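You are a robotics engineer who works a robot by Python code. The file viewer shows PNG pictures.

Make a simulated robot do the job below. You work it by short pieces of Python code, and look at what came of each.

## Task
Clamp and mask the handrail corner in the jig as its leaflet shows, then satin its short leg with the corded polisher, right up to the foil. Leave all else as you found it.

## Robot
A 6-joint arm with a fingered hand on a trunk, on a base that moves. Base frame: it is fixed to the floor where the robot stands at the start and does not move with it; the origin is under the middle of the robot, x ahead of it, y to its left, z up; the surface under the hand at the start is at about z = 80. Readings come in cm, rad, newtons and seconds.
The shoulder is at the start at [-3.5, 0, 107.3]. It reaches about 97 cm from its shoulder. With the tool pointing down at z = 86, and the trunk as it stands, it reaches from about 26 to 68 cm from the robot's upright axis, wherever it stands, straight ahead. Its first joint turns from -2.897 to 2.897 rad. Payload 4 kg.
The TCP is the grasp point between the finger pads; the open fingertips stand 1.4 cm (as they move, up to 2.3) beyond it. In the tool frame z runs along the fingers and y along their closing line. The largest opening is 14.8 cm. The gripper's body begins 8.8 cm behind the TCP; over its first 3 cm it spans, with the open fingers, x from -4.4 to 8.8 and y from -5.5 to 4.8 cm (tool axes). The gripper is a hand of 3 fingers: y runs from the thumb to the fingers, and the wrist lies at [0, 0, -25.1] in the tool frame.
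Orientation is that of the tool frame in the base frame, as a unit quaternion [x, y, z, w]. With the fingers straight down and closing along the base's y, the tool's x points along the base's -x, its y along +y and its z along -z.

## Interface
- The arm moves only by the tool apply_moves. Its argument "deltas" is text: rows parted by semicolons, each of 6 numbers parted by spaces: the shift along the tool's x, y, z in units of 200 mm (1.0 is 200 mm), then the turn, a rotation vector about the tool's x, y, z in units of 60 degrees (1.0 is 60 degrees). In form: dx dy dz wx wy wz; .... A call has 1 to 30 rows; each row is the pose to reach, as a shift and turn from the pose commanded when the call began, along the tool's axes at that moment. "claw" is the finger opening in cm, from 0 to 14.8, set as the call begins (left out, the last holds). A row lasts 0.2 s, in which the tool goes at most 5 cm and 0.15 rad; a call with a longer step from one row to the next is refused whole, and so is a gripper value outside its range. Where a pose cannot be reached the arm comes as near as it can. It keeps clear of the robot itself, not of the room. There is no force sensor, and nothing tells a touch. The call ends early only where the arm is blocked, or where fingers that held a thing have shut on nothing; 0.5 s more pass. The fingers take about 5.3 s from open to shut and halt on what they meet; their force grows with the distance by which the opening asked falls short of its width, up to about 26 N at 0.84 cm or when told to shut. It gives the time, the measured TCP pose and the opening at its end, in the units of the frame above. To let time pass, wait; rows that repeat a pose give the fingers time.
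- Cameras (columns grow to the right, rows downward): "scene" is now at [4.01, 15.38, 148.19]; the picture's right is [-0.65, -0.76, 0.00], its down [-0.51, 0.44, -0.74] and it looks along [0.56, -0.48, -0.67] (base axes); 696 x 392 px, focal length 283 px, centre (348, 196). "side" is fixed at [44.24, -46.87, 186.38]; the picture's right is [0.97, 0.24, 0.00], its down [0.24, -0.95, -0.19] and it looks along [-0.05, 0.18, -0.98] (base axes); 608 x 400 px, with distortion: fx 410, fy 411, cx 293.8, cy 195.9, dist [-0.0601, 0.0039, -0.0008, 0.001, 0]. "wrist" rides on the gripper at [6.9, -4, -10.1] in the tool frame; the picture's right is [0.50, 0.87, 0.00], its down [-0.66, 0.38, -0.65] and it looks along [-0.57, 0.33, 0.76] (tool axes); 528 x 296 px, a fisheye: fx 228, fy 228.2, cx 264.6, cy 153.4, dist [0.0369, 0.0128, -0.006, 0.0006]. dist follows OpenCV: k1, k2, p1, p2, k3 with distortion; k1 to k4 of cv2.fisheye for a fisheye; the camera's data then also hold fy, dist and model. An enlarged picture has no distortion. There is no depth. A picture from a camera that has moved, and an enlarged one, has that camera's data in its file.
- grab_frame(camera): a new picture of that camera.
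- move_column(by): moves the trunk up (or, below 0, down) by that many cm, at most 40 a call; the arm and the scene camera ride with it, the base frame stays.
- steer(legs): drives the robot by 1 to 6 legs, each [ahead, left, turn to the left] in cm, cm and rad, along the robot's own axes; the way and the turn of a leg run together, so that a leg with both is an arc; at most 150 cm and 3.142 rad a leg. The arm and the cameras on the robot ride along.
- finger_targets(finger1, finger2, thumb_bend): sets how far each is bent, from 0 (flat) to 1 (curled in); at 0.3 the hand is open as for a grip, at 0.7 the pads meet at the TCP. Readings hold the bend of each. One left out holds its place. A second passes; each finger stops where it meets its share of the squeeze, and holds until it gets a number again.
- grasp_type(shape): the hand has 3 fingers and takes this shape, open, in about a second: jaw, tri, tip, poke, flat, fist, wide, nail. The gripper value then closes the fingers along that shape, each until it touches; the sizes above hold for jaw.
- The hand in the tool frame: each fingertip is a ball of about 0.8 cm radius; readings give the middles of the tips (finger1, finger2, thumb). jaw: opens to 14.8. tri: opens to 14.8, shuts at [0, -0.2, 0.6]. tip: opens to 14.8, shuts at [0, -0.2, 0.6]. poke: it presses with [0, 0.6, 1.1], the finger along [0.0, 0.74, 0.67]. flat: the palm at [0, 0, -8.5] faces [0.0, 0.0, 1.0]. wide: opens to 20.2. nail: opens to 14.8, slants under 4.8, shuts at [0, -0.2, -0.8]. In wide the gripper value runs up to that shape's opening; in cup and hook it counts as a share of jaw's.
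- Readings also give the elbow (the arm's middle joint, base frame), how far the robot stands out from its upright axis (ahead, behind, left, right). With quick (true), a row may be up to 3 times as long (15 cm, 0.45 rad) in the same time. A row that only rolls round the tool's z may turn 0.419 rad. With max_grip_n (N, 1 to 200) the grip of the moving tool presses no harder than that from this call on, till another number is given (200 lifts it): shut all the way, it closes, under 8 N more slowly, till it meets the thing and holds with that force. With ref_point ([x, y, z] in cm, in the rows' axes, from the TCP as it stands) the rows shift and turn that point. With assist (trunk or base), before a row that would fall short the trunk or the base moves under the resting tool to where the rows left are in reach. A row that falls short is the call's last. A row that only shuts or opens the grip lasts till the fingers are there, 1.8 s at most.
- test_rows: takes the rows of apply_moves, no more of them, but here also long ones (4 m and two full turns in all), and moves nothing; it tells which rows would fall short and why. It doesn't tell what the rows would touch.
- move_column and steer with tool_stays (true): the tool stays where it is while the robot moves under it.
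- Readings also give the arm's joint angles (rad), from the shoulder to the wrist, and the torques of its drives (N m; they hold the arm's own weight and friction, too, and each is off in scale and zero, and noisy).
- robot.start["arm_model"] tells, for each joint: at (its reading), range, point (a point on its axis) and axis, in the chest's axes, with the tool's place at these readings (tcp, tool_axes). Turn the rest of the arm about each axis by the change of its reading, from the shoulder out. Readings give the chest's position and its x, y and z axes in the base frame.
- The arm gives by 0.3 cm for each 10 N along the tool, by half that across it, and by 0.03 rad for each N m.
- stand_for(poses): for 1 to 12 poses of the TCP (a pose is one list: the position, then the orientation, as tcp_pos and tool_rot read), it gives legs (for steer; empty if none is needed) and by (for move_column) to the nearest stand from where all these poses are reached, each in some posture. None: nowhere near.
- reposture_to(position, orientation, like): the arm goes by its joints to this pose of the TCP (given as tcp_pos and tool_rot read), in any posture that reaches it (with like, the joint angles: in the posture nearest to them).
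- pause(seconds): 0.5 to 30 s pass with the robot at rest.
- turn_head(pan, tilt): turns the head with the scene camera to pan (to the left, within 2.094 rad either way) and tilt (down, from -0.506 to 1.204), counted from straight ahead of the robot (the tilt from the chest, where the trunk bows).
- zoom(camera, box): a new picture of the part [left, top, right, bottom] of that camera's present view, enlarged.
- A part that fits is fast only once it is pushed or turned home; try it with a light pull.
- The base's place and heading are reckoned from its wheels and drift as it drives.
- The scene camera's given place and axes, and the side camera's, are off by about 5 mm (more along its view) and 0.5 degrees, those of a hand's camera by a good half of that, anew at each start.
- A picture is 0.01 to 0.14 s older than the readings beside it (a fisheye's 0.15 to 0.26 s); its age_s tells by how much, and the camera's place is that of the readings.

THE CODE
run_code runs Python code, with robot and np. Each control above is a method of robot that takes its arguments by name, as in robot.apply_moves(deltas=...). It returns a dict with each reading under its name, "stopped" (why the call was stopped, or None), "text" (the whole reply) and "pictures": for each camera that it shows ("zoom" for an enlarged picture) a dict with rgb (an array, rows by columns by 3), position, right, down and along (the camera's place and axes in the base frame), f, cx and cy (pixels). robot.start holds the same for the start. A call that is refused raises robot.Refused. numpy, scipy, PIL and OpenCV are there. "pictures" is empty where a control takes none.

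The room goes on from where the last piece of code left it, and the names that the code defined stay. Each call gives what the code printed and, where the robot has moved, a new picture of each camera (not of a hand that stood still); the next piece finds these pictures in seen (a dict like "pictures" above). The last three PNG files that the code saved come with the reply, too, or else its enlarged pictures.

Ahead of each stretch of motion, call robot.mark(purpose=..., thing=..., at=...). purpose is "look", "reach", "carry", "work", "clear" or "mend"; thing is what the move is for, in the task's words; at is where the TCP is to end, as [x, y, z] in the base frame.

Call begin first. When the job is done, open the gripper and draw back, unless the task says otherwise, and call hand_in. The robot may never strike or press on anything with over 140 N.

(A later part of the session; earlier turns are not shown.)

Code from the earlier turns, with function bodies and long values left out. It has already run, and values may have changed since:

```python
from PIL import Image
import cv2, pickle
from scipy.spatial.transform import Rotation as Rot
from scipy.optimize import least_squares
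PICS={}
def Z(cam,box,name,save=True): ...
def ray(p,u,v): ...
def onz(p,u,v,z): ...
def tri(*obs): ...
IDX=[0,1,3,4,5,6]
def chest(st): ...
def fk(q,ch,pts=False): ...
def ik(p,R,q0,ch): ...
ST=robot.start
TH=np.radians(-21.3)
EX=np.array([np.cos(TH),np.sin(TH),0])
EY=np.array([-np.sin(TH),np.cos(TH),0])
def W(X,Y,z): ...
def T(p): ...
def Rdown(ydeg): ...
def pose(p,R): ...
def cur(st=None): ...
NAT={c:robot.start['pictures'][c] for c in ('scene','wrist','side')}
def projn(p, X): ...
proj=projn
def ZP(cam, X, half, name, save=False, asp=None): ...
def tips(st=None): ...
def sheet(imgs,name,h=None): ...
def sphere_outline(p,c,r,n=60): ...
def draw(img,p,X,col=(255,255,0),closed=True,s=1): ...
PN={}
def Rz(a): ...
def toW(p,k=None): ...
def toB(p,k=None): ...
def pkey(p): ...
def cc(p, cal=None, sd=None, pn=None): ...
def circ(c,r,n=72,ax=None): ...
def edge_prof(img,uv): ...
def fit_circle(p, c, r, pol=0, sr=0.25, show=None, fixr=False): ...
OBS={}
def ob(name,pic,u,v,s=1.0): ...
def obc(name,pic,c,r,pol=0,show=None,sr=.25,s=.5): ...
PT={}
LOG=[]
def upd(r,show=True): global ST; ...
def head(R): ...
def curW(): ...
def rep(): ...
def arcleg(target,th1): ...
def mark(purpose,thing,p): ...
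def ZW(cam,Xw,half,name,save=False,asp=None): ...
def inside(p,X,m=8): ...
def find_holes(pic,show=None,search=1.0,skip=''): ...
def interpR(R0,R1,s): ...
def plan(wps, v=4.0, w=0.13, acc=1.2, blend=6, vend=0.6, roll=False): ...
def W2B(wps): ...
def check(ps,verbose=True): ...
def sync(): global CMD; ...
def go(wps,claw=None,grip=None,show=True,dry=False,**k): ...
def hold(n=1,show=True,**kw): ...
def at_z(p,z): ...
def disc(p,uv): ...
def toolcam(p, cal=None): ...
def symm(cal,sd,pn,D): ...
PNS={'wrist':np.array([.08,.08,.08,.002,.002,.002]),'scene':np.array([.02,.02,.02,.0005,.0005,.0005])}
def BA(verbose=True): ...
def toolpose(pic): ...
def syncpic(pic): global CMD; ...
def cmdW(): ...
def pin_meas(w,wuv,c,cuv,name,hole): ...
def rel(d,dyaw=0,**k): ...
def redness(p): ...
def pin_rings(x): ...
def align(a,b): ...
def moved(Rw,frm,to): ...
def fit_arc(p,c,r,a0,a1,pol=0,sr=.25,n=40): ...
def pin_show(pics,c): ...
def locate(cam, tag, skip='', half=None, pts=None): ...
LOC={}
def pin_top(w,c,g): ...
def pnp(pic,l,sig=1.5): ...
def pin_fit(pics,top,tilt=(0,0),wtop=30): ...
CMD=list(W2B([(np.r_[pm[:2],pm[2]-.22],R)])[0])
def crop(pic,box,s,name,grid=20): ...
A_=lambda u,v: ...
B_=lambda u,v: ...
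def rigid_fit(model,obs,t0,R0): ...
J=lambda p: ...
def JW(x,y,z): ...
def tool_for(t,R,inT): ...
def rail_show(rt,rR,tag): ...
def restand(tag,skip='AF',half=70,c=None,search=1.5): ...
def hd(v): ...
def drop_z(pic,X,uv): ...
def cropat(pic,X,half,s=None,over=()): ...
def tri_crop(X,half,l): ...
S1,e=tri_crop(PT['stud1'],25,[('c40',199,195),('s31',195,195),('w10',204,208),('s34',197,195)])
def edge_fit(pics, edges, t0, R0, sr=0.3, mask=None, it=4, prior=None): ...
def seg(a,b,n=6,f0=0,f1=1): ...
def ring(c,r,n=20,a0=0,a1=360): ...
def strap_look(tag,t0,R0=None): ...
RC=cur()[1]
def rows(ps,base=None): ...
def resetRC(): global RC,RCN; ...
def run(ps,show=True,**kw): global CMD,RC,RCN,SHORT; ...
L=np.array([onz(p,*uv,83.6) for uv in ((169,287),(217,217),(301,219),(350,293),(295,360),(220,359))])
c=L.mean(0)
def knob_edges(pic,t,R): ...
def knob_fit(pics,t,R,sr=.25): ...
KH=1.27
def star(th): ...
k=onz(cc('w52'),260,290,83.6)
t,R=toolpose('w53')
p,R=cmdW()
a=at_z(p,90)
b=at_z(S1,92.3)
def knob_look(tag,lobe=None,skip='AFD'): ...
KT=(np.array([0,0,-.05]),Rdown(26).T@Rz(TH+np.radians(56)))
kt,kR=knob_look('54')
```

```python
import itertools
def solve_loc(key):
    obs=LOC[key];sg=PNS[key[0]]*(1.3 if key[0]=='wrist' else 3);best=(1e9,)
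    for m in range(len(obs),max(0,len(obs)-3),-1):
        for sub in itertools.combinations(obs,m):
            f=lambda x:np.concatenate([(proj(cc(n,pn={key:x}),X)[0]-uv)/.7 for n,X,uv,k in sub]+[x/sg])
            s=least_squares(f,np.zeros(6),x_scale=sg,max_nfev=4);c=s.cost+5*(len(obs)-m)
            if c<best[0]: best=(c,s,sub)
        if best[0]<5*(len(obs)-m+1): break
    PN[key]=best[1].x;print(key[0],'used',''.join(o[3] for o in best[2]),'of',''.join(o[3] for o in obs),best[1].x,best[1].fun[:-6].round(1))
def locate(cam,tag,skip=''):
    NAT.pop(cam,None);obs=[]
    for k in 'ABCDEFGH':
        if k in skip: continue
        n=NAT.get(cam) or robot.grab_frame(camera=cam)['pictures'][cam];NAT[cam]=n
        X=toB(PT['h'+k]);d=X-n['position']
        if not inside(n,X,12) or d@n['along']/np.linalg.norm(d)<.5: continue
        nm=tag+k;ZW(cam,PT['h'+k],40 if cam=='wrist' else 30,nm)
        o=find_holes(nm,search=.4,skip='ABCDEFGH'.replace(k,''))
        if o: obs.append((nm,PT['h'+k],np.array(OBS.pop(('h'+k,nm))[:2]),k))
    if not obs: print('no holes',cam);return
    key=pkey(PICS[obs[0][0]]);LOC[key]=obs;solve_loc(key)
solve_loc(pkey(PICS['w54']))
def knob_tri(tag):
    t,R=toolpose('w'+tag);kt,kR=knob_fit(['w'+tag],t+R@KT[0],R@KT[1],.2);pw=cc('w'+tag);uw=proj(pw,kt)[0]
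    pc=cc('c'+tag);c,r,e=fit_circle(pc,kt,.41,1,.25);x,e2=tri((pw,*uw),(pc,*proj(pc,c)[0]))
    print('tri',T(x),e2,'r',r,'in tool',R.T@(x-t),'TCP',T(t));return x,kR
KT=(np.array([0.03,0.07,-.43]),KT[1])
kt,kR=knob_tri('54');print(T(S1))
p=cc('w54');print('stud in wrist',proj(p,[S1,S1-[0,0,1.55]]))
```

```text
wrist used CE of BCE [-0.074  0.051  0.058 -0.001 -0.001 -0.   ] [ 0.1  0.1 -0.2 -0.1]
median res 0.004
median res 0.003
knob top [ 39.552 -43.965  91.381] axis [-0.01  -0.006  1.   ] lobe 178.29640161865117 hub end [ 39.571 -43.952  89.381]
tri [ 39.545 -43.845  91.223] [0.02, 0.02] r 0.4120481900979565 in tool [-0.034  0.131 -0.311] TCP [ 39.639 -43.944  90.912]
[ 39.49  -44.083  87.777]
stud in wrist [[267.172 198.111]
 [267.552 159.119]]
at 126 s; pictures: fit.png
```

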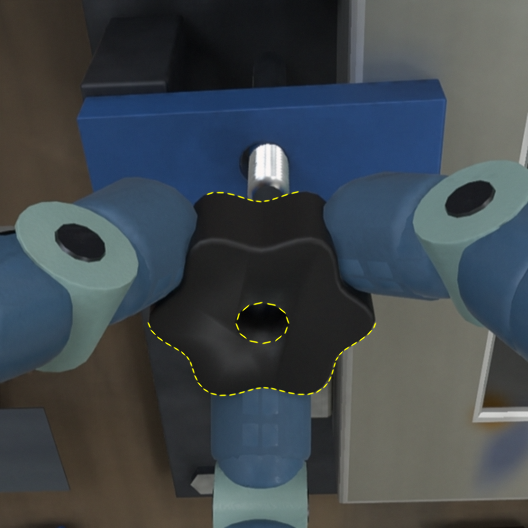

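```python
def knob_look(tag,skip='AFD'):
    locate('wrist','w'+tag,skip=skip);locate('scene','c'+tag,skip='AF')
    t,R=curW();ZW('wrist',t-[0,0,.6],70,'w'+tag);ZW('scene',t-[0,0,1],24,'c'+tag,asp=.7)
    x,kR=knob_tri(tag);sheet([np.array(Image.open('fit.png')),PICS['c'+tag]['rgb']],'fit',440);return x,kR
KT=(np.array([-.03,.13,-.31]),KT[1])
sync();rel((-.05,-.2,-1.15),v=.5)
kt,kR=knob_look('55');print(T(S1))
```

```text
rows 3 max err 0.00 qmin [ 0.179  0.103  0.     2.296  0.043  0.55  -2.817] qmax [ 0.182  0.121  0.     2.302  0.045  0.574 -2.811] qend [ 0.182  0.121  0.     2.302  0.045  0.55  -2.817]
t 126.9 stopped None | TCP(table) [ 39.614 -44.231  89.66 ] head 147.9 z-axis [ 0.001 -0.007 -1.   ] meas-cmd [0.047 0.124 0.02 ] rot err [-0.     0.     0.002] w 2.64
  tips [[1.74, 0.95, 0.56], [-1.76, 1.15, 0.61], [0.01, -1.93, 0.51]] bend [0.64, 0.63, 0.63]
  q [0.182, 0.119, 0.0, 2.306, 0.051, 0.55, -2.82] tq [1.82, -13.07, -1.63, -3.47, 0.2, 0.0, 0.0] chest [-11.89, -35.04, 107.84] base [-5.92, -37.3, -0.385]
wrist used CE of BCE [0.048 0.023 0.042 0.    0.    0.001] [-0.1 -0.3  0.1  0.3]
scene used BCDEGH of BCDEGH [-0.007 -0.002 -0.009 -0.     0.     0.001] [-0.1 -0.1 -0.1  0.2 -0.  -0.2 -0.1  0.1 -0.2 -0.2  0.5  0.1]
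median res 0.004
median res 0.004
knob top [ 39.479 -44.044  90.101] axis [ 0.001 -0.008  1.   ] lobe 178.59015415482412 hub end [ 39.477 -44.029  88.101]
tri [ 39.493 -44.003  90.058] [0.01, 0.01] r 0.40992364847464147 in tool [ 0.021  0.066 -0.424] TCP [ 39.56  -44.022  89.634]
[ 39.49  -44.083  87.777]
at 127 s; pictures: scene, wrist, side, fit.png
```

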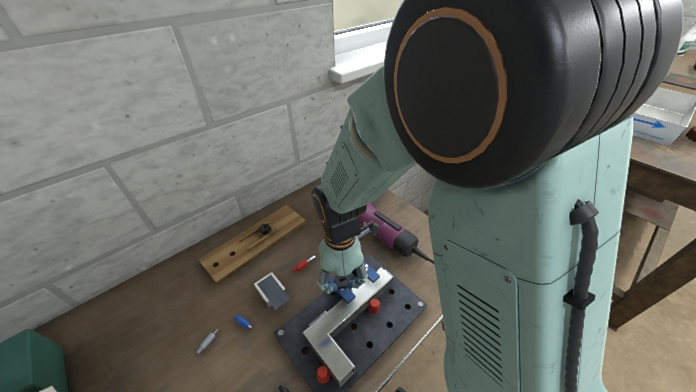

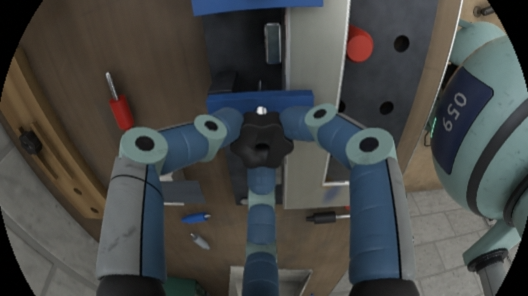

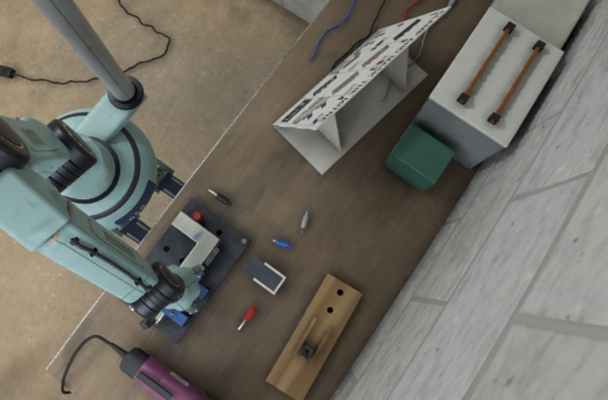

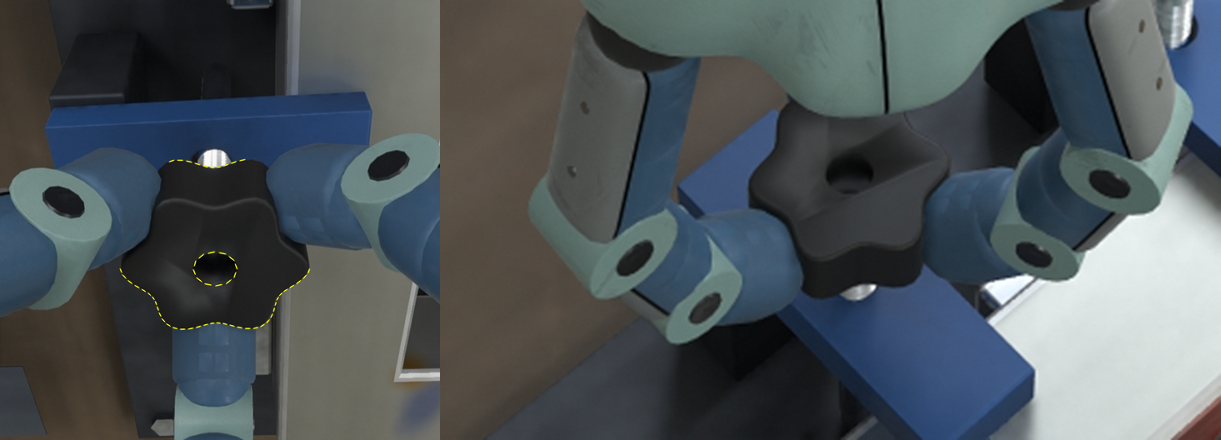

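```python
KT=(np.array([.02,.07,-.42]),KT[1])
p,R=cmdW();go([(p+W(0,-.08,-.12),R),(p+W(0,-.08,-.72),R)],v=.3,blend=.02)
kt,kR=knob_look('56');print(T(S1))
```

```text
rows 3 max err 0.00 qmin [ 0.184  0.127  0.     2.303  0.046  0.528 -2.821] qmax [ 0.184  0.139  0.     2.306  0.048  0.543 -2.82 ] qend [ 0.184  0.139  0.     2.306  0.048  0.528 -2.821]
t 127.8 stopped None | TCP(table) [ 39.391 -44.21   88.89 ] head 147.9 z-axis [ 0.001 -0.007 -1.   ] meas-cmd [-0.175  0.224 -0.03 ] rot err [-0.     0.     0.002] w 2.65
  tips [[1.71, 1.01, 0.44], [-1.76, 1.15, 0.61], [0.01, -1.93, 0.51]] bend [0.64, 0.63, 0.63]
  q [0.182, 0.136, 0.0, 2.309, 0.052, 0.527, -2.822] tq [1.52, -12.92, -1.44, -3.82, 0.13, -0.09, -0.05] chest [-11.89, -35.04, 107.84] base [-5.92, -37.3, -0.385]
wrist used CE of CE [-0.138  0.048  0.004 -0.001 -0.001 -0.001] [ 0.1  0.5 -0.3 -0.4]
scene used BCDEGH of BCDEGH [-0.007 -0.002 -0.012 -0.     0.     0.001] [-0.1 -0.1 -0.   0.3 -0.1 -0.3 -0.2  0.1 -0.1 -0.2  0.5  0.2]
median res 0.004
median res 0.004
knob top [ 39.545 -44.094  89.498] axis [ 0.006 -0.007  1.   ] lobe 178.16242380155902 hub end [ 39.533 -44.079  87.498]
tri [ 39.526 -43.999  89.364] [0.03, 0.03] r 0.40926847703768987 in tool [-0.04   0.122 -0.317] TCP [ 39.608 -44.1    89.047]
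[ 39.49  -44.083  87.777]
at 128 s; pictures: scene, wrist, side, fit.png
```

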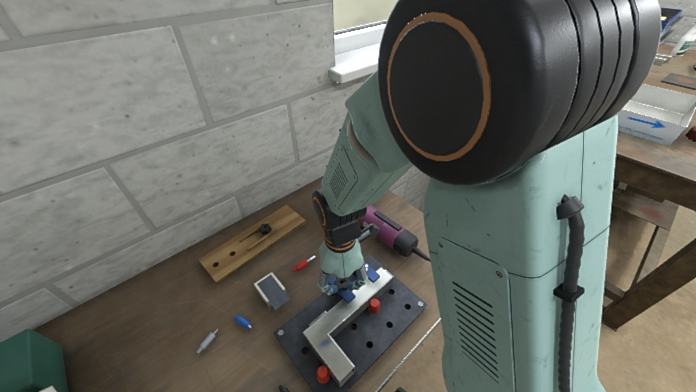

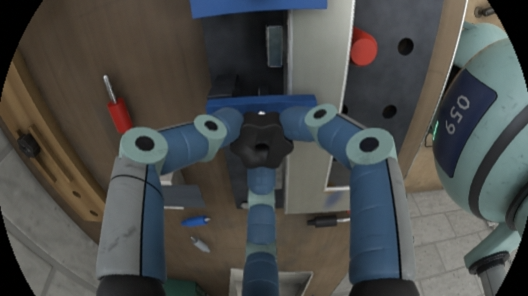

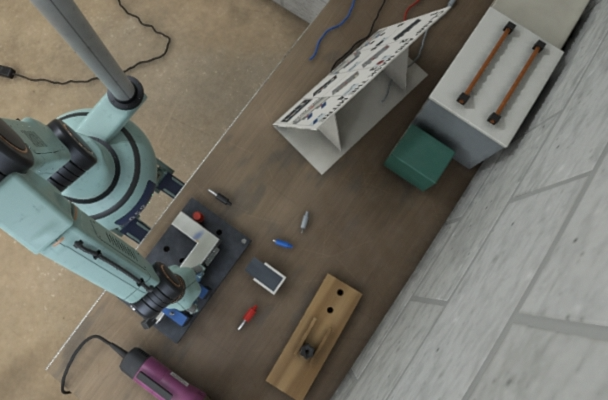

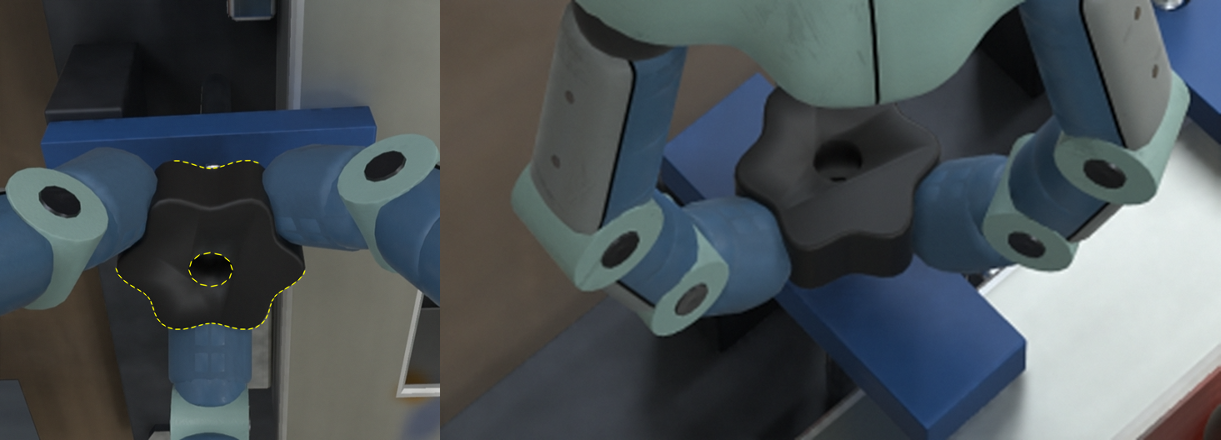

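```python
rel((-.02,-.05,-.7),v=.3)
kt,kR=knob_look('57');print(T(S1))
```

```text
rows 3 max err 0.00 qmin [ 0.184  0.145  0.     2.307  0.048  0.507 -2.824] qmax [ 0.185  0.157  0.     2.31   0.05   0.521 -2.822] qend [ 0.185  0.157  0.     2.31   0.05   0.507 -2.824]
t 128.6 stopped None | TCP(table) [ 39.436 -44.214  88.4  ] head 148.0 z-axis [ 0.004 -0.005 -1.   ] meas-cmd [-0.111  0.27   0.18 ] rot err [ 0.001 -0.004  0.   ] w 2.64
  tips [[1.71, 1.01, 0.44], [-1.76, 1.15, 0.61], [0.01, -1.93, 0.51]] bend [0.64, 0.63, 0.63]
  q [0.183, 0.148, 0.0, 2.314, 0.056, 0.511, -2.827] tq [1.77, -9.39, -1.45, -1.78, 0.17, -0.11, -0.11] chest [-11.93, -35.01, 107.85] base [-5.92, -37.3, -0.385]
wrist used CE of CE [-0.034 -0.005 -0.046 -0.     0.    -0.   ] [ 0.1  0.3 -0.1 -0.3]
scene used BCDEGH of BCDEGH [-0.007  0.001 -0.001  0.     0.     0.001] [ 0.1 -0.2 -0.   0.6 -0.2 -0.2 -0.3 -0.1 -0.1 -0.1  0.4  0. ]
median res 0.005
median res 0.004
knob top [ 39.49  -44.105  88.931] axis [ 0.012 -0.01   1.   ] lobe 178.17239415700578 hub end [ 39.465 -44.085  86.932]
tri [ 39.482 -44.061  88.87 ] [0.01, 0.01] r 0.40921987539853366 in tool [-0.016  0.074 -0.385] TCP [ 39.537 -44.115  88.486]
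[ 39.49  -44.083  87.777]
at 129 s; pictures: scene, wrist, side, fit.png
```

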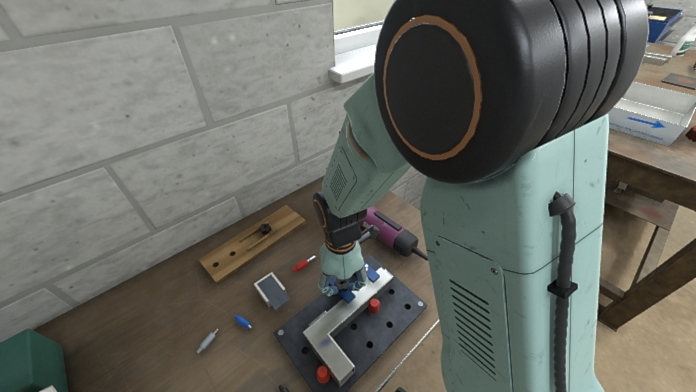

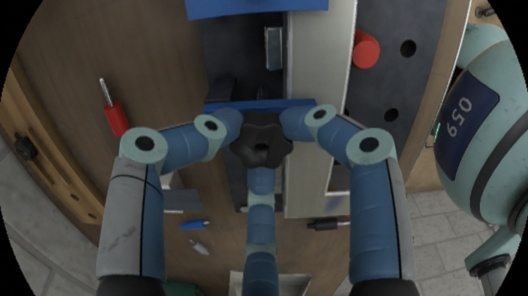

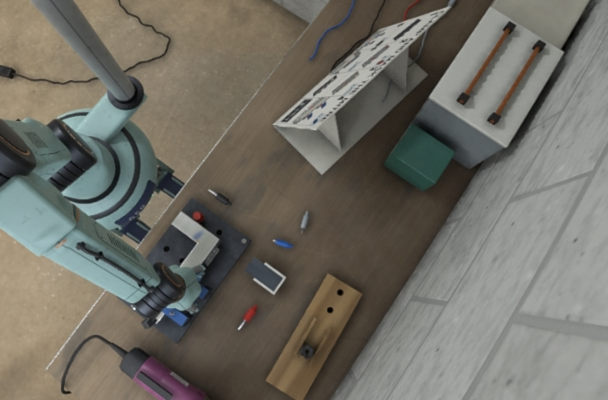

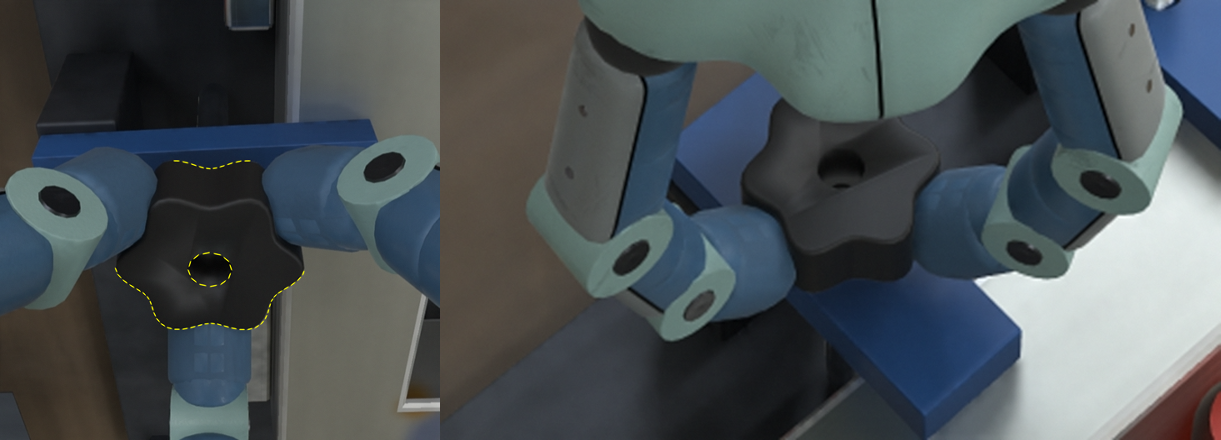

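```python
def roll(deg,dz=0,step=.3,show=True,**kw):
    # clockwise from above is positive
    if dz: step=min(step,.145)
    n=int(np.ceil(abs(np.radians(deg))/step));ax=RC[:,2].copy()
    return run([(CMD[0]+[0,0,dz*i/n],Rot.from_rotvec(ax*np.radians(deg)*i/n).as_matrix()@CMD[1]) for i in range(1,n+1)],show,**kw)
mark('work','first star knob, screw it down',at_z(S1,87.8))
roll(120)
kt,kR=knob_look('58');print(T(S1))
```

```text
t 130.5 stopped None | TCP(table) [ 39.28  -44.254  88.29 ] head 28.0 z-axis [-0.001  0.003 -1.   ] meas-cmd [-0.267  0.231  0.07 ] rot err [-0.001  0.003 -0.001] w 2.68
  tips [[1.87, 1.02, 0.46], [-1.6, 1.23, 0.51], [0.01, -1.93, 0.51]] bend [0.63, 0.64, 0.63]
  q [0.19, 0.15, 0.0, 2.313, 0.072, 0.517, -0.754] tq [3.75, -11.25, -1.16, -5.29, -0.52, -1.45, 0.02] chest [-11.92, -34.93, 107.75] base [-5.92, -37.3, -0.385]
wrist used H of GH [ 0.075  0.348  0.161 -0.004  0.002 -0.003] [0.1 0.4]
scene used BCDEGH of BCDEGH [-0.005 -0.004 -0.007  0.     0.001  0.001] [-0.1 -0.2 -0.2  0.1  0.   0.  -0.1  0.1  0.1  0.   0.2 -0. ]
median res 0.007
median res 0.009
knob top [ 39.771 -44.227  89.074] axis [-0.008  0.006  1.   ] lobe 61.63143907190383 hub end [ 39.787 -44.239  87.074]
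tri [ 38.94  -43.696  90.264] [0.01, 0.01] r 0.3466016337487352 in tool [ 1.019 -0.409 -1.715] TCP [ 39.785 -44.397  88.548]
[ 39.49  -44.083  87.777]
at 130 s; pictures: scene, wrist, side, fit.png
```

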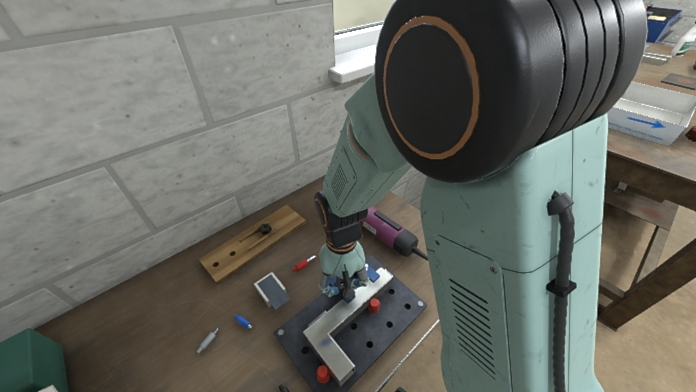

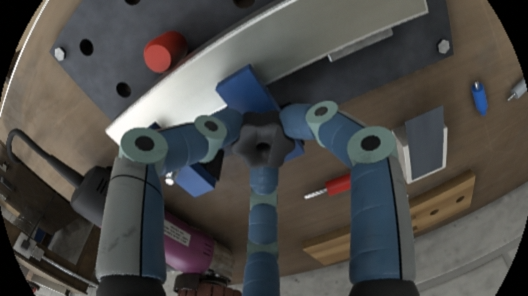

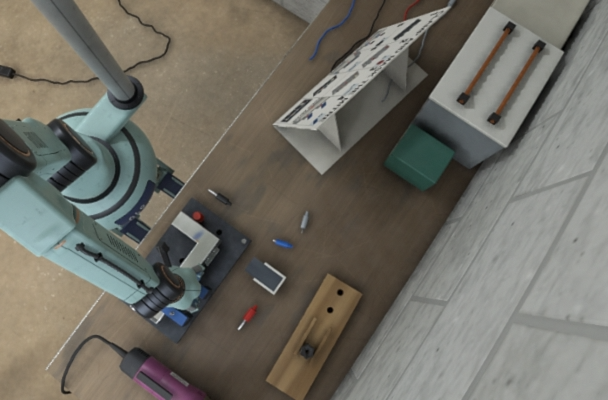

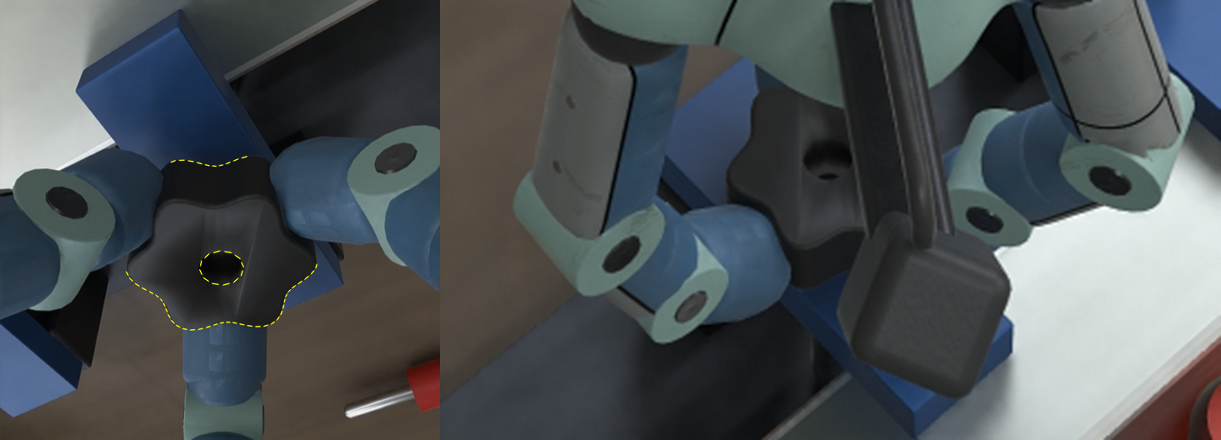

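```python
def Jac(st=None):
    st=st or ST;q=np.array(st['joint angles']);ch=chest(st);p0,R0=fk(q,ch);Jm=np.zeros((6,6))
    for k,i in enumerate(IDX):
        qq=q.copy();qq[i]+=1e-5;p,R=fk(qq,ch);Jm[:3,k]=(p-p0)/1e-5/100;D=R@np.linalg.inv(R0);Jm[3:,k]=np.array([D[2,1]-D[1,2],D[0,2]-D[2,0],D[1,0]-D[0,1]])/2e-5
    return Jm
def force(t0,st=None):
    st=st or ST;d=(np.array(st['joint torques'])-t0)[IDX];w=1/np.array([.5,.6,.5,.12,.2,.04])
    F=np.linalg.lstsq(-Jac(st)[:3].T[:5]*w[:5,None],(d*w)[:5],rcond=None)[0];return T(F)
T0=np.array([1.6,-12.95,-1.5,-3.7,.13,-.03,-.03])
def screw(deg,d=(0,0,0),step=.3,**kw):
    ax=RC[:,2].copy();a=np.radians(deg);n=int(np.ceil((abs(a)-.12)/step));A=np.sign(a)*np.r_[.12,.12+(abs(a)-.12)*np.arange(1,n+1)/n]
    r=run([(CMD[0]+W(*d),Rot.from_rotvec(ax*x).as_matrix()@CMD[1]) for x in A],**kw);print('  force',force(T0),'FK z',fk(ST['joint angles'],chest(ST))[0][2]);return r
def knob_h(tag,S,z0):
    locate('scene','c'+tag,skip='AF');t,R=curW();ZW('scene',t-[0,0,.5],20,'c'+tag,asp=.7);ZW('wrist',t-[0,0,.6],70,'w'+tag)
    t,R=toolpose('w'+tag);kt,kR=knob_fit(['w'+tag],t+R@KT[0],R@KT[1],.2);print('lag',(hd(kR[:,0])-head(R))%60-30)
    pc=cc('c'+tag);im=pc['rgb'].copy();c,r,e=fit_circle(pc,at_z(S,z0),.41,1,.2,im);z=drop_z('c'+tag,S,proj(pc,c)[0]);print('knob top z',z,r,e)
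    sheet([np.array(Image.open('fit.png')),im],'fit',440);return z
print(force(T0),[fk(s['joint angles'],chest(s))[0][2] for s in LOG[-4:]])
screw(100,(-.06,.06,-.1))
if abs(ST['joint torques'][6])<.25: screw(100,(0,0,-.1))
z=knob_h('59',S1,88.5)
```

```text
[-4.23   6.604  7.164] [np.float64(89.63449007303092), np.float64(88.9679672326443), np.float64(88.4659734382374), np.float64(88.33802318435087)]
t 132.4 stopped None | TCP(table) [ 39.328 -44.02   88.22 ] head -71.7 z-axis [ 0.001 -0.002 -1.   ] meas-cmd [-0.159  0.404  0.1  ] rot err [ 0.    -0.003 -0.005] w 2.77
  tips [[1.73, 0.9, 0.44], [-1.72, 0.94, 0.51], [0.05, -2.04, 0.54]] bend [0.64, 0.64, 0.63]
  q [0.183, 0.15, 0.0, 2.313, 0.059, 0.513, 1.005] tq [4.26, -10.21, -1.59, -2.91, -0.54, -0.08, -0.01] chest [-11.8, -35.04, 107.78] base [-5.92, -37.3, -0.385]
  force [0.826 6.013 6.712] FK z 88.34255809234386
t 134.4 stopped None | TCP(table) [ 39.372 -44.325  88.24 ] head -172.2 z-axis [ 0.006  0.003 -1.   ] meas-cmd [-0.115  0.1    0.22 ] rot err [ 0.005 -0.008  0.002] w 2.8
  tips [[1.67, 0.95, 0.48], [-1.91, 0.98, 0.47], [0.05, -2.04, 0.54]] bend [0.65, 0.63, 0.63]
  q [0.19, 0.152, 0.0, 2.316, 0.075, 0.504, 2.737] tq [3.27, -9.98, -1.85, -1.19, -0.21, 0.01, 0.04] chest [-11.82, -35.08, 107.78] base [-5.92, -37.3, -0.385]
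  force [1.391 3.235 8.629] FK z 88.2158867518913
scene used BCDEGH of BCDEGH [-0.004 -0.007 -0.011  0.     0.     0.001] [-0.2 -0.2  0.1  0.5 -0.  -0.5  0.   0.2 -0.3 -0.2  0.5  0.1]
median res 0.005
median res 0.006
knob top [ 39.543 -44.219  88.936] axis [ 0.005 -0.008  1.   ] lobe -144.65738315452165 hub end [ 39.534 -44.202  86.937]
lag -2.30762629898166
knob top z 88.6432088262866 0.31262942519980036 0.015728356194647734
at 134 s; pictures: scene, wrist, side, fit.png
```

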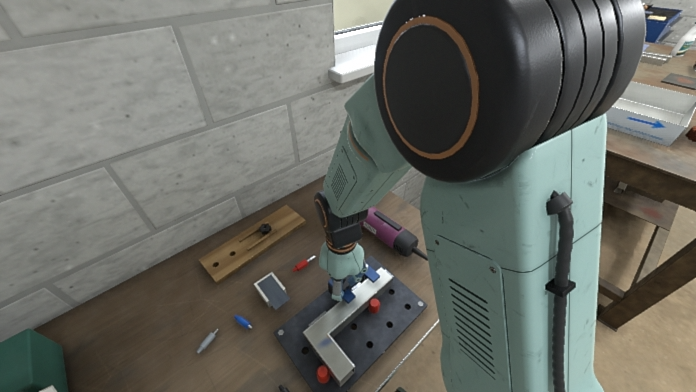

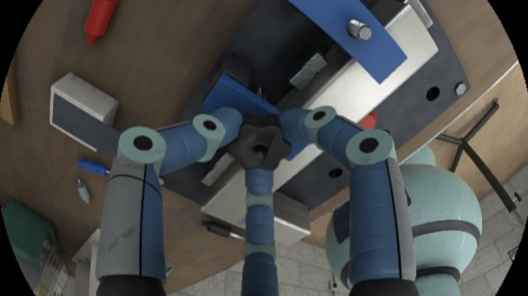

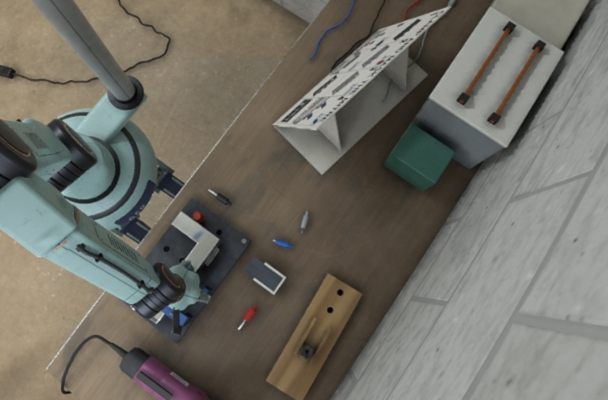

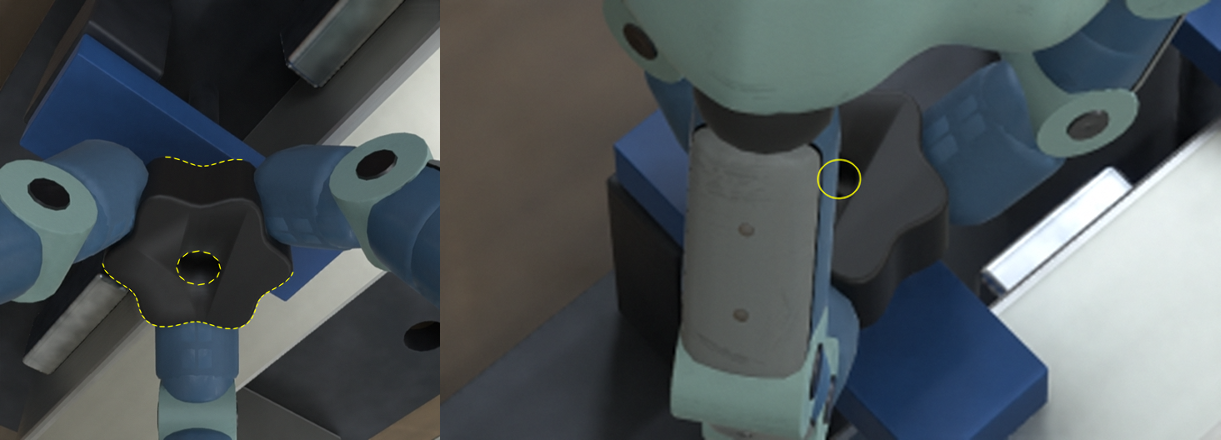

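```python
p=cc('w59');a=onz(p,22*1.2,143*1.2,86.22);b=onz(p,81*1.2,51*1.2,86.22);c=onz(p,287*1.2,300*1.2,86.22);print(T(a),T(b),T(c),hd(a-c))
run([(CMD[0]+W(0,.05,.15),CMD[1])]*3,claw=4.6)
assert ST['gripper_width']>4.2
screw(-302,(0,0,-.3),step=.41)
z=knob_h('60',S1,88.6)
```

```text
[ 43.136 -42.835  86.22 ] [ 43.156 -45.274  86.22 ] [ 35.855 -42.891  86.22 ] 0.4408359318560171
t 135.3 stopped None | TCP(table) [ 39.49  -44.215  88.05 ] head -172.2 z-axis [ 0.005  0.001 -1.   ] meas-cmd [ 0.003  0.16  -0.12 ] rot err [ 0.004 -0.006  0.004] w 4.75
  tips [[2.64, 1.63, 0.53], [-2.74, 1.54, 0.49], [-0.04, -3.1, 0.58]] bend [0.58, 0.58, 0.57]
  q [0.188, 0.157, 0.0, 2.316, 0.072, 0.499, 2.742] tq [1.71, -13.28, -1.4, -3.61, 0.06, 0.05, -0.02] chest [-11.86, -34.98, 107.82] base [-5.92, -37.31, -0.385]
t 138.6 stopped None | TCP(table) [ 39.472 -44.308  87.94 ] head 130.2 z-axis [ 0.001 -0.002 -1.   ] meas-cmd [-0.015  0.067  0.07 ] rot err [-0.    -0.003 -0.005] w 4.55
  tips [[2.76, 1.66, 0.63], [-2.7, 1.59, 0.58], [0.02, -3.07, 0.65]] bend [0.57, 0.57, 0.58]
  q [0.185, 0.162, 0.0, 2.316, 0.063, 0.496, -2.524] tq [2.31, -13.18, -1.71, -3.15, 0.23, 0.12, -0.03] chest [-11.85, -34.98, 107.82] base [-5.92, -37.3, -0.385]
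  force [ 0.84  -0.017 -0.65 ] FK z 87.88613490723978
scene used BCDEGH of BCDEGH [-0.006 -0.002 -0.004  0.     0.     0.001] [-0.  -0.2  0.1  0.4 -0.1 -0.2 -0.3  0.2 -0.1 -0.3  0.4  0.1]
median res 0.004
median res 0.005
knob top [ 39.144 -44.599  89.13 ] axis [-0.215  0.197  0.957] lobe 154.51262929697458 hub end [ 39.575 -44.992  87.217]
lag -5.486029972074448
knob top z 88.73618811289724 0.41195241206311395 0.009951744617111579
at 139 s; pictures: scene, wrist, side, fit.png
```

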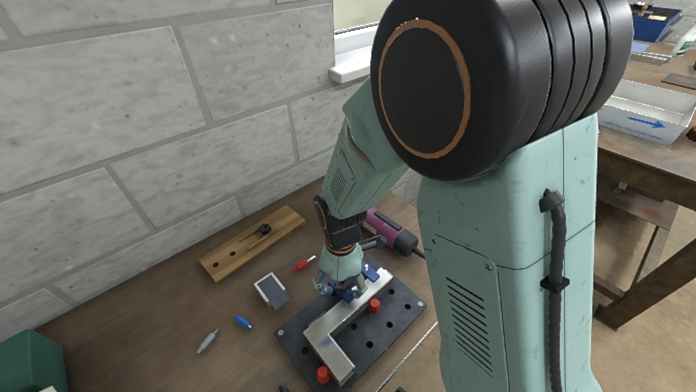

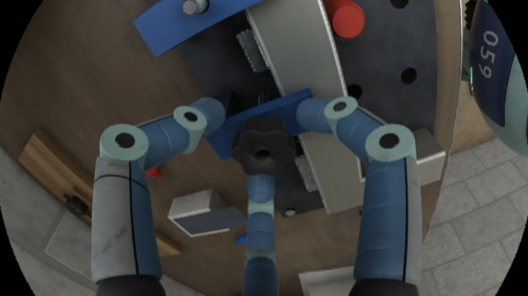

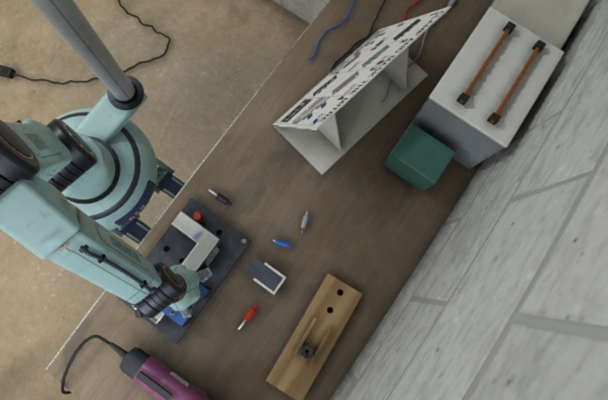

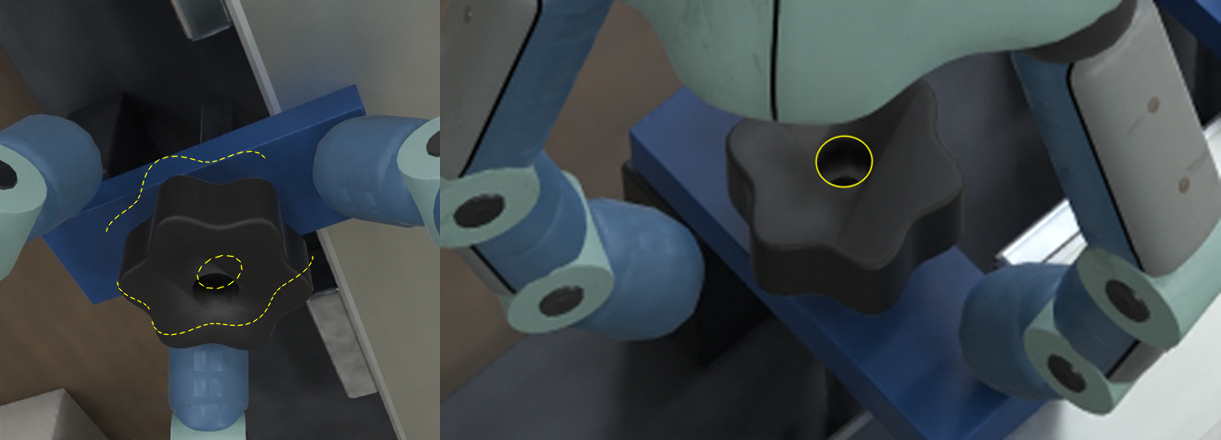

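```python
run([(CMD[0]+W(0,.03,.55),CMD[1])]*4,claw=0,grip=200)
def stroke(parts,dzper=.16,lim=.2):
    for a in parts:
        screw(a,(0,0,-dzper*a/360),step=.36)
        if SHORT or abs(ST['joint torques'][6]+.03)>lim: return True
    return False
print(stroke([120,100,80]))
z=knob_h('61',S1,88.5)
```

```text
t 139.8 stopped None | TCP(table) [ 39.493 -44.224  88.34 ] head 129.8 z-axis [ 0.001 -0.002 -1.   ] meas-cmd [ 0.006  0.121 -0.08 ] rot err [-0.    -0.003  0.003] w 2.52
  tips [[1.82, 0.98, 0.54], [-1.87, 0.95, 0.6], [0.02, -1.9, 0.53]] bend [0.64, 0.63, 0.63]
  q [0.185, 0.15, 0.0, 2.314, 0.061, 0.51, -2.517] tq [1.94, -12.61, -1.49, -3.7, 0.04, -0.12, 0.02] chest [-11.85, -34.98, 107.82] base [-5.92, -37.3, -0.385]
t 141.7 stopped None | TCP(table) [ 39.353 -44.139  88.29 ] head 10.0 z-axis [-0.002  0.001 -1.   ] meas-cmd [-0.134  0.205 -0.077] rot err [ 0.004 -0.     0.   ] w 2.5
  tips [[1.77, 0.93, 0.59], [-1.76, 1.13, 0.56], [0.02, -1.9, 0.53]] bend [0.64, 0.64, 0.63]
  q [0.185, 0.152, 0.0, 2.314, 0.065, 0.513, -0.426] tq [3.3, -14.88, -1.47, -5.85, -0.13, -1.12, 0.0] chest [-11.87, -34.95, 107.82] base [-5.93, -37.3, -0.385]
  force [-3.121  3.741 -2.661] FK z 88.2904099324521
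t 143.4 stopped None | TCP(table) [ 39.478 -44.102  88.3  ] head -90.5 z-axis [ 0.    -0.002 -1.   ] meas-cmd [-0.009  0.243 -0.022] rot err [-0.    -0.005  0.009] w 2.58
  tips [[1.75, 0.99, 0.49], [-1.89, 0.96, 0.55], [0.02, -1.9, 0.53]] bend [0.64, 0.63, 0.63]
  q [0.182, 0.154, 0.0, 2.313, 0.059, 0.508, 1.332] tq [4.38, -13.93, -1.5, -5.12, -0.59, -0.42, 0.01] chest [-11.84, -34.93, 107.82] base [-5.92, -37.3, -0.385]
  force [-0.164  6.554 -2.616] FK z 88.23412323527975
t 144.9 stopped None | TCP(table) [ 39.436 -44.214  88.14 ] head -170.2 z-axis [ 0.005  0.002 -1.   ] meas-cmd [-0.051  0.13  -0.147] rot err [ 0.005 -0.006  0.003] w 2.53
  tips [[1.75, 0.99, 0.49], [-1.89, 0.96, 0.55], [0.02, -1.9, 0.53]] bend [0.64, 0.63, 0.63]
  q [0.187, 0.152, 0.0, 2.316, 0.072, 0.504, 2.709] tq [2.57, -13.73, -1.54, -3.55, -0.25, 0.33, 0.03] chest [-11.82, -34.98, 107.82] base [-5.92, -37.3, -0.385]
  force [ 2.11   2.475 -3.243] FK z 88.23221781473922
False
scene used BCDEGH of BCDEGH [-0.006 -0.    -0.005  0.     0.001  0.001] [ 0.  -0.  -0.2  0.3 -0.1 -0.3 -0.2  0.1 -0.1 -0.2  0.7  0.2]
median res 0.006
median res 0.005
knob top [ 39.47  -44.155  88.805] axis [ 0.01  -0.008  1.   ] lobe -145.05576433153425 hub end [ 39.45  -44.139  86.805]
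lag -4.612156190703274
knob top z 88.81917742645311 0.3036873847616766 0.01747340081231567
at 145 s; pictures: scene, wrist, side, fit.png
```

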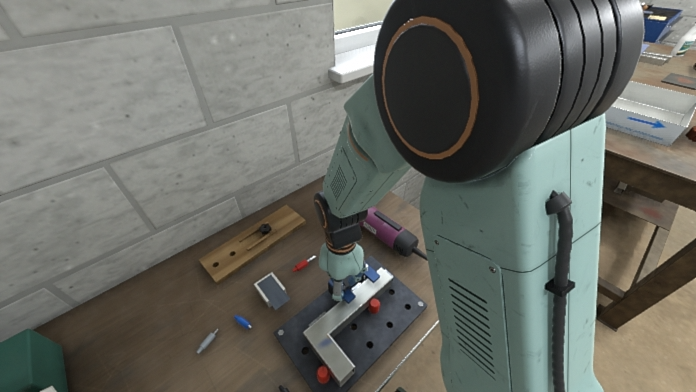

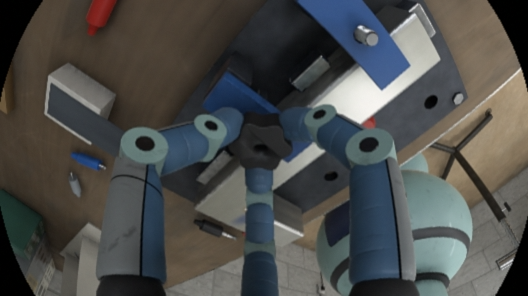

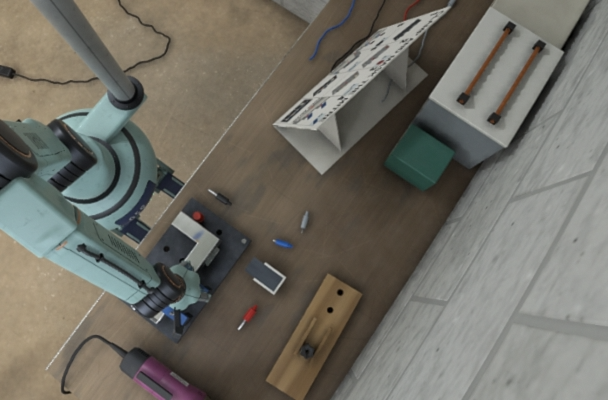

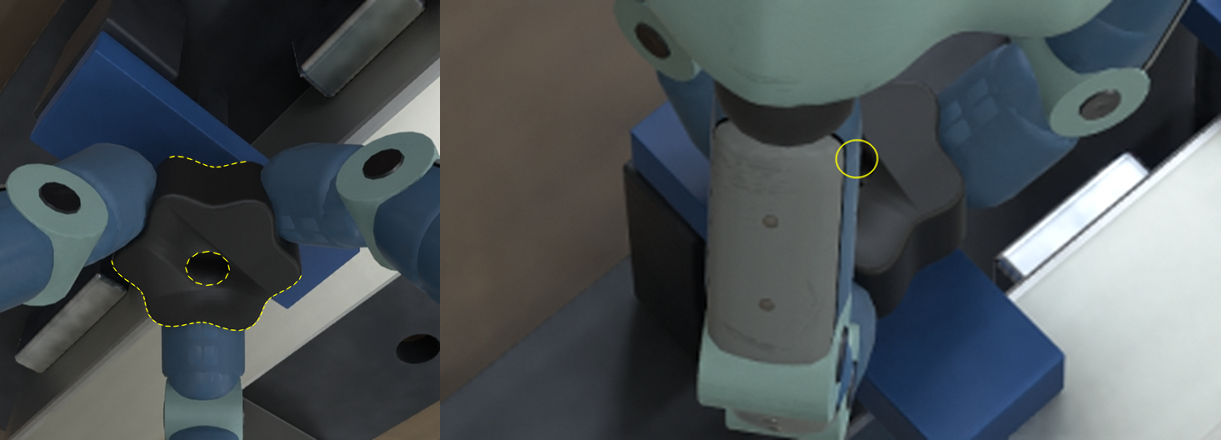

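```python
def ortho(pic,c,half=3,n=480):
    p=cc(pic);s=(np.arange(n)+.5)/n*2*half-half;X=c+(-s[:,None,None])*EX+(-s[None,:,None])*EY
    return edge_prof(p['rgb'].astype(float),proj(p,X.reshape(-1,3)).reshape(n,n,2))
A=[ortho(n,at_z(S1,88.7),2.5) for n in ('c57','c59','c60','c61')]
ims=[]
for a in A:
    im=np.clip(a*2.2,0,255).astype(np.uint8)
    for r in (.41,1.79): cv2.circle(im,(240*16,240*16),int(r*96*16),(255,255,0),1,cv2.LINE_AA,4)
    ims.append(im)
sheet(ims,'fit')
```

```text
at 145 s; pictures: fit.png
```

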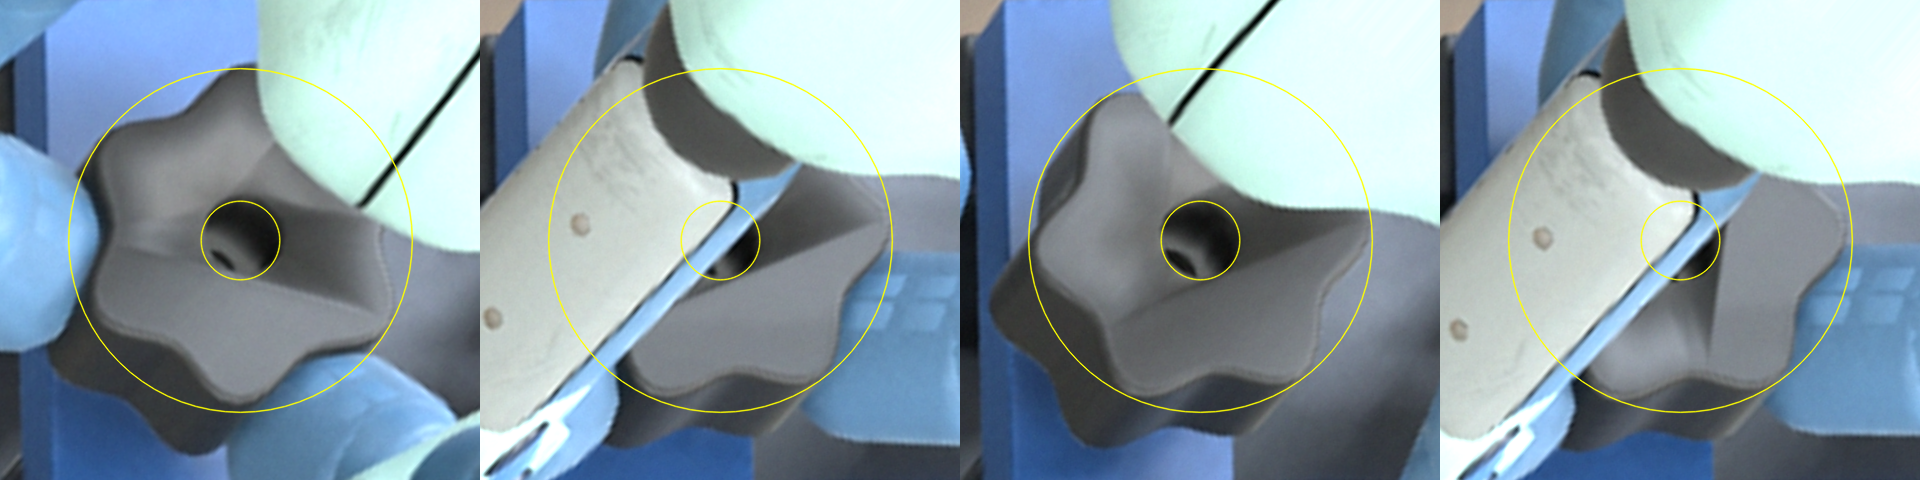

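```python
def screw(deg,d=(0,0,0),step=.3,**kw):
    ax=RC[:,2].copy();a=np.radians(deg);n=int(np.ceil((abs(a)-.12)/step));A=np.sign(a)*np.r_[.12,.12+(abs(a)-.12)*np.arange(1,n+1)/n]
    r=run([(CMD[0]+W(*d),Rot.from_rotvec(ax*x).as_matrix()@CMD[1]) for x in A],show=False,**kw)
    print(deg,'t',ST['time_s'],'j6',ST['joint angles'][6],'tq6',ST['joint torques'][6],'yaw err %.3f'%Rot.from_matrix(CMD[1].T@cur()[1]).as_rotvec()[2],'force',force(T0).round(1),'FKz %.2f'%fk(ST['joint angles'],chest(ST))[0][2],ST['gripper_width'],ST['fingertips']);return r
def rewind(back=303,d=(0,0,0)):
    run([tuple(CMD)],show=False,claw=4.6);assert ST['gripper_width']>4.2,ST['gripper_width']
    screw(-back,d,step=.41)
def look_knob(tag,S,z):
    locate('scene','c'+tag,skip='AF');ZW('scene',at_z(S,z-.5),20,'c'+tag,asp=.7)
    pc=cc('c'+tag);c,r,e=fit_circle(pc,at_z(S,z),.41,1,.15);z=drop_z('c'+tag,S,proj(pc,c)[0]);print('knob top z %.2f'%z,r,e);return z
def regrip(): run([tuple(CMD)]*3,show=False,claw=0,grip=200)
z=88.6
for i in range(2):
    rewind(302,(0,.06 if i==0 else 0,-.04));z=look_knob('62%d'%i,S1,z);regrip()
    if stroke([150,150] if i==0 else [100,100,100],.125): break
```

```text
-302 t 149.3 j6 -2.555 tq6 0.02 yaw err -0.004 force [ 0.3 -0.   0.5] FKz 88.19 4.62 [[2.62, 1.6, 0.62], [-2.75, 1.5, 0.56], [0.0, -3.06, 0.6]]
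scene used BCDEGH of BCDEGH [-0.007 -0.003 -0.009  0.     0.     0.001] [-0.1 -0.2  0.1  0.4 -0.2 -0.3 -0.2  0.2 -0.1 -0.3  0.5  0.1]
knob top z 88.63 0.4073961881678974 0.010753960283724212
150 t 153.3 j6 0.073 tq6 0.0 yaw err 0.003 force [-3.7 -0.3 -2.2] FKz 88.11 2.68 [[1.78, 0.96, 0.49], [-1.68, 1.06, 0.5], [-0.08, -1.89, 0.62]]
150 t 155.4 j6 2.683 tq6 -0.09 yaw err 0.009 force [-0.3  4.3 -2.5] FKz 87.98 2.72 [[1.76, 1.03, 0.55], [-1.89, 0.94, 0.58], [-0.08, -1.89, 0.62]]
-302 t 159.7 j6 -2.595 tq6 0.05 yaw err -0.002 force [ 0.2 -0.4  0.8] FKz 88.09 4.69 [[2.74, 1.53, 0.56], [-2.72, 1.58, 0.6], [0.02, -3.09, 0.67]]
scene used BCDEGH of BCDEGH [-0.005 -0.003 -0.004  0.     0.     0.001] [-0.  -0.2  0.2  0.5 -0.2 -0.4 -0.2  0.1 -0.1 -0.2  0.4  0.2]
knob top z 88.53 0.4097323643431402 0.008365909788408963
100 t 163.5 j6 -0.824 tq6 -0.01 yaw err 0.005 force [-4.4 -0.8 -6.4] FKz 87.95 2.56 [[1.83, 0.78, 0.57], [-1.64, 1.13, 0.52], [-0.01, -1.97, 0.55]]
100 t 165.0 j6 0.906 tq6 -0.09 yaw err -0.000 force [-2.2  2.4 -5.2] FKz 87.99 2.56 [[1.83, 0.78, 0.57], [-1.72, 0.98, 0.54], [-0.01, -1.97, 0.55]]
100 t 166.6 j6 2.662 tq6 0.04 yaw err 0.002 force [-0.3 -4.2 -5.9] FKz 87.87 2.56 [[1.68, 1.0, 0.63], [-1.72, 0.98, 0.54], [0.0, -1.89, 0.51]]
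at 167 s; pictures: scene, wrist, side, 652_zoom.png, 653_zoom.png, 654_zoom.png
```

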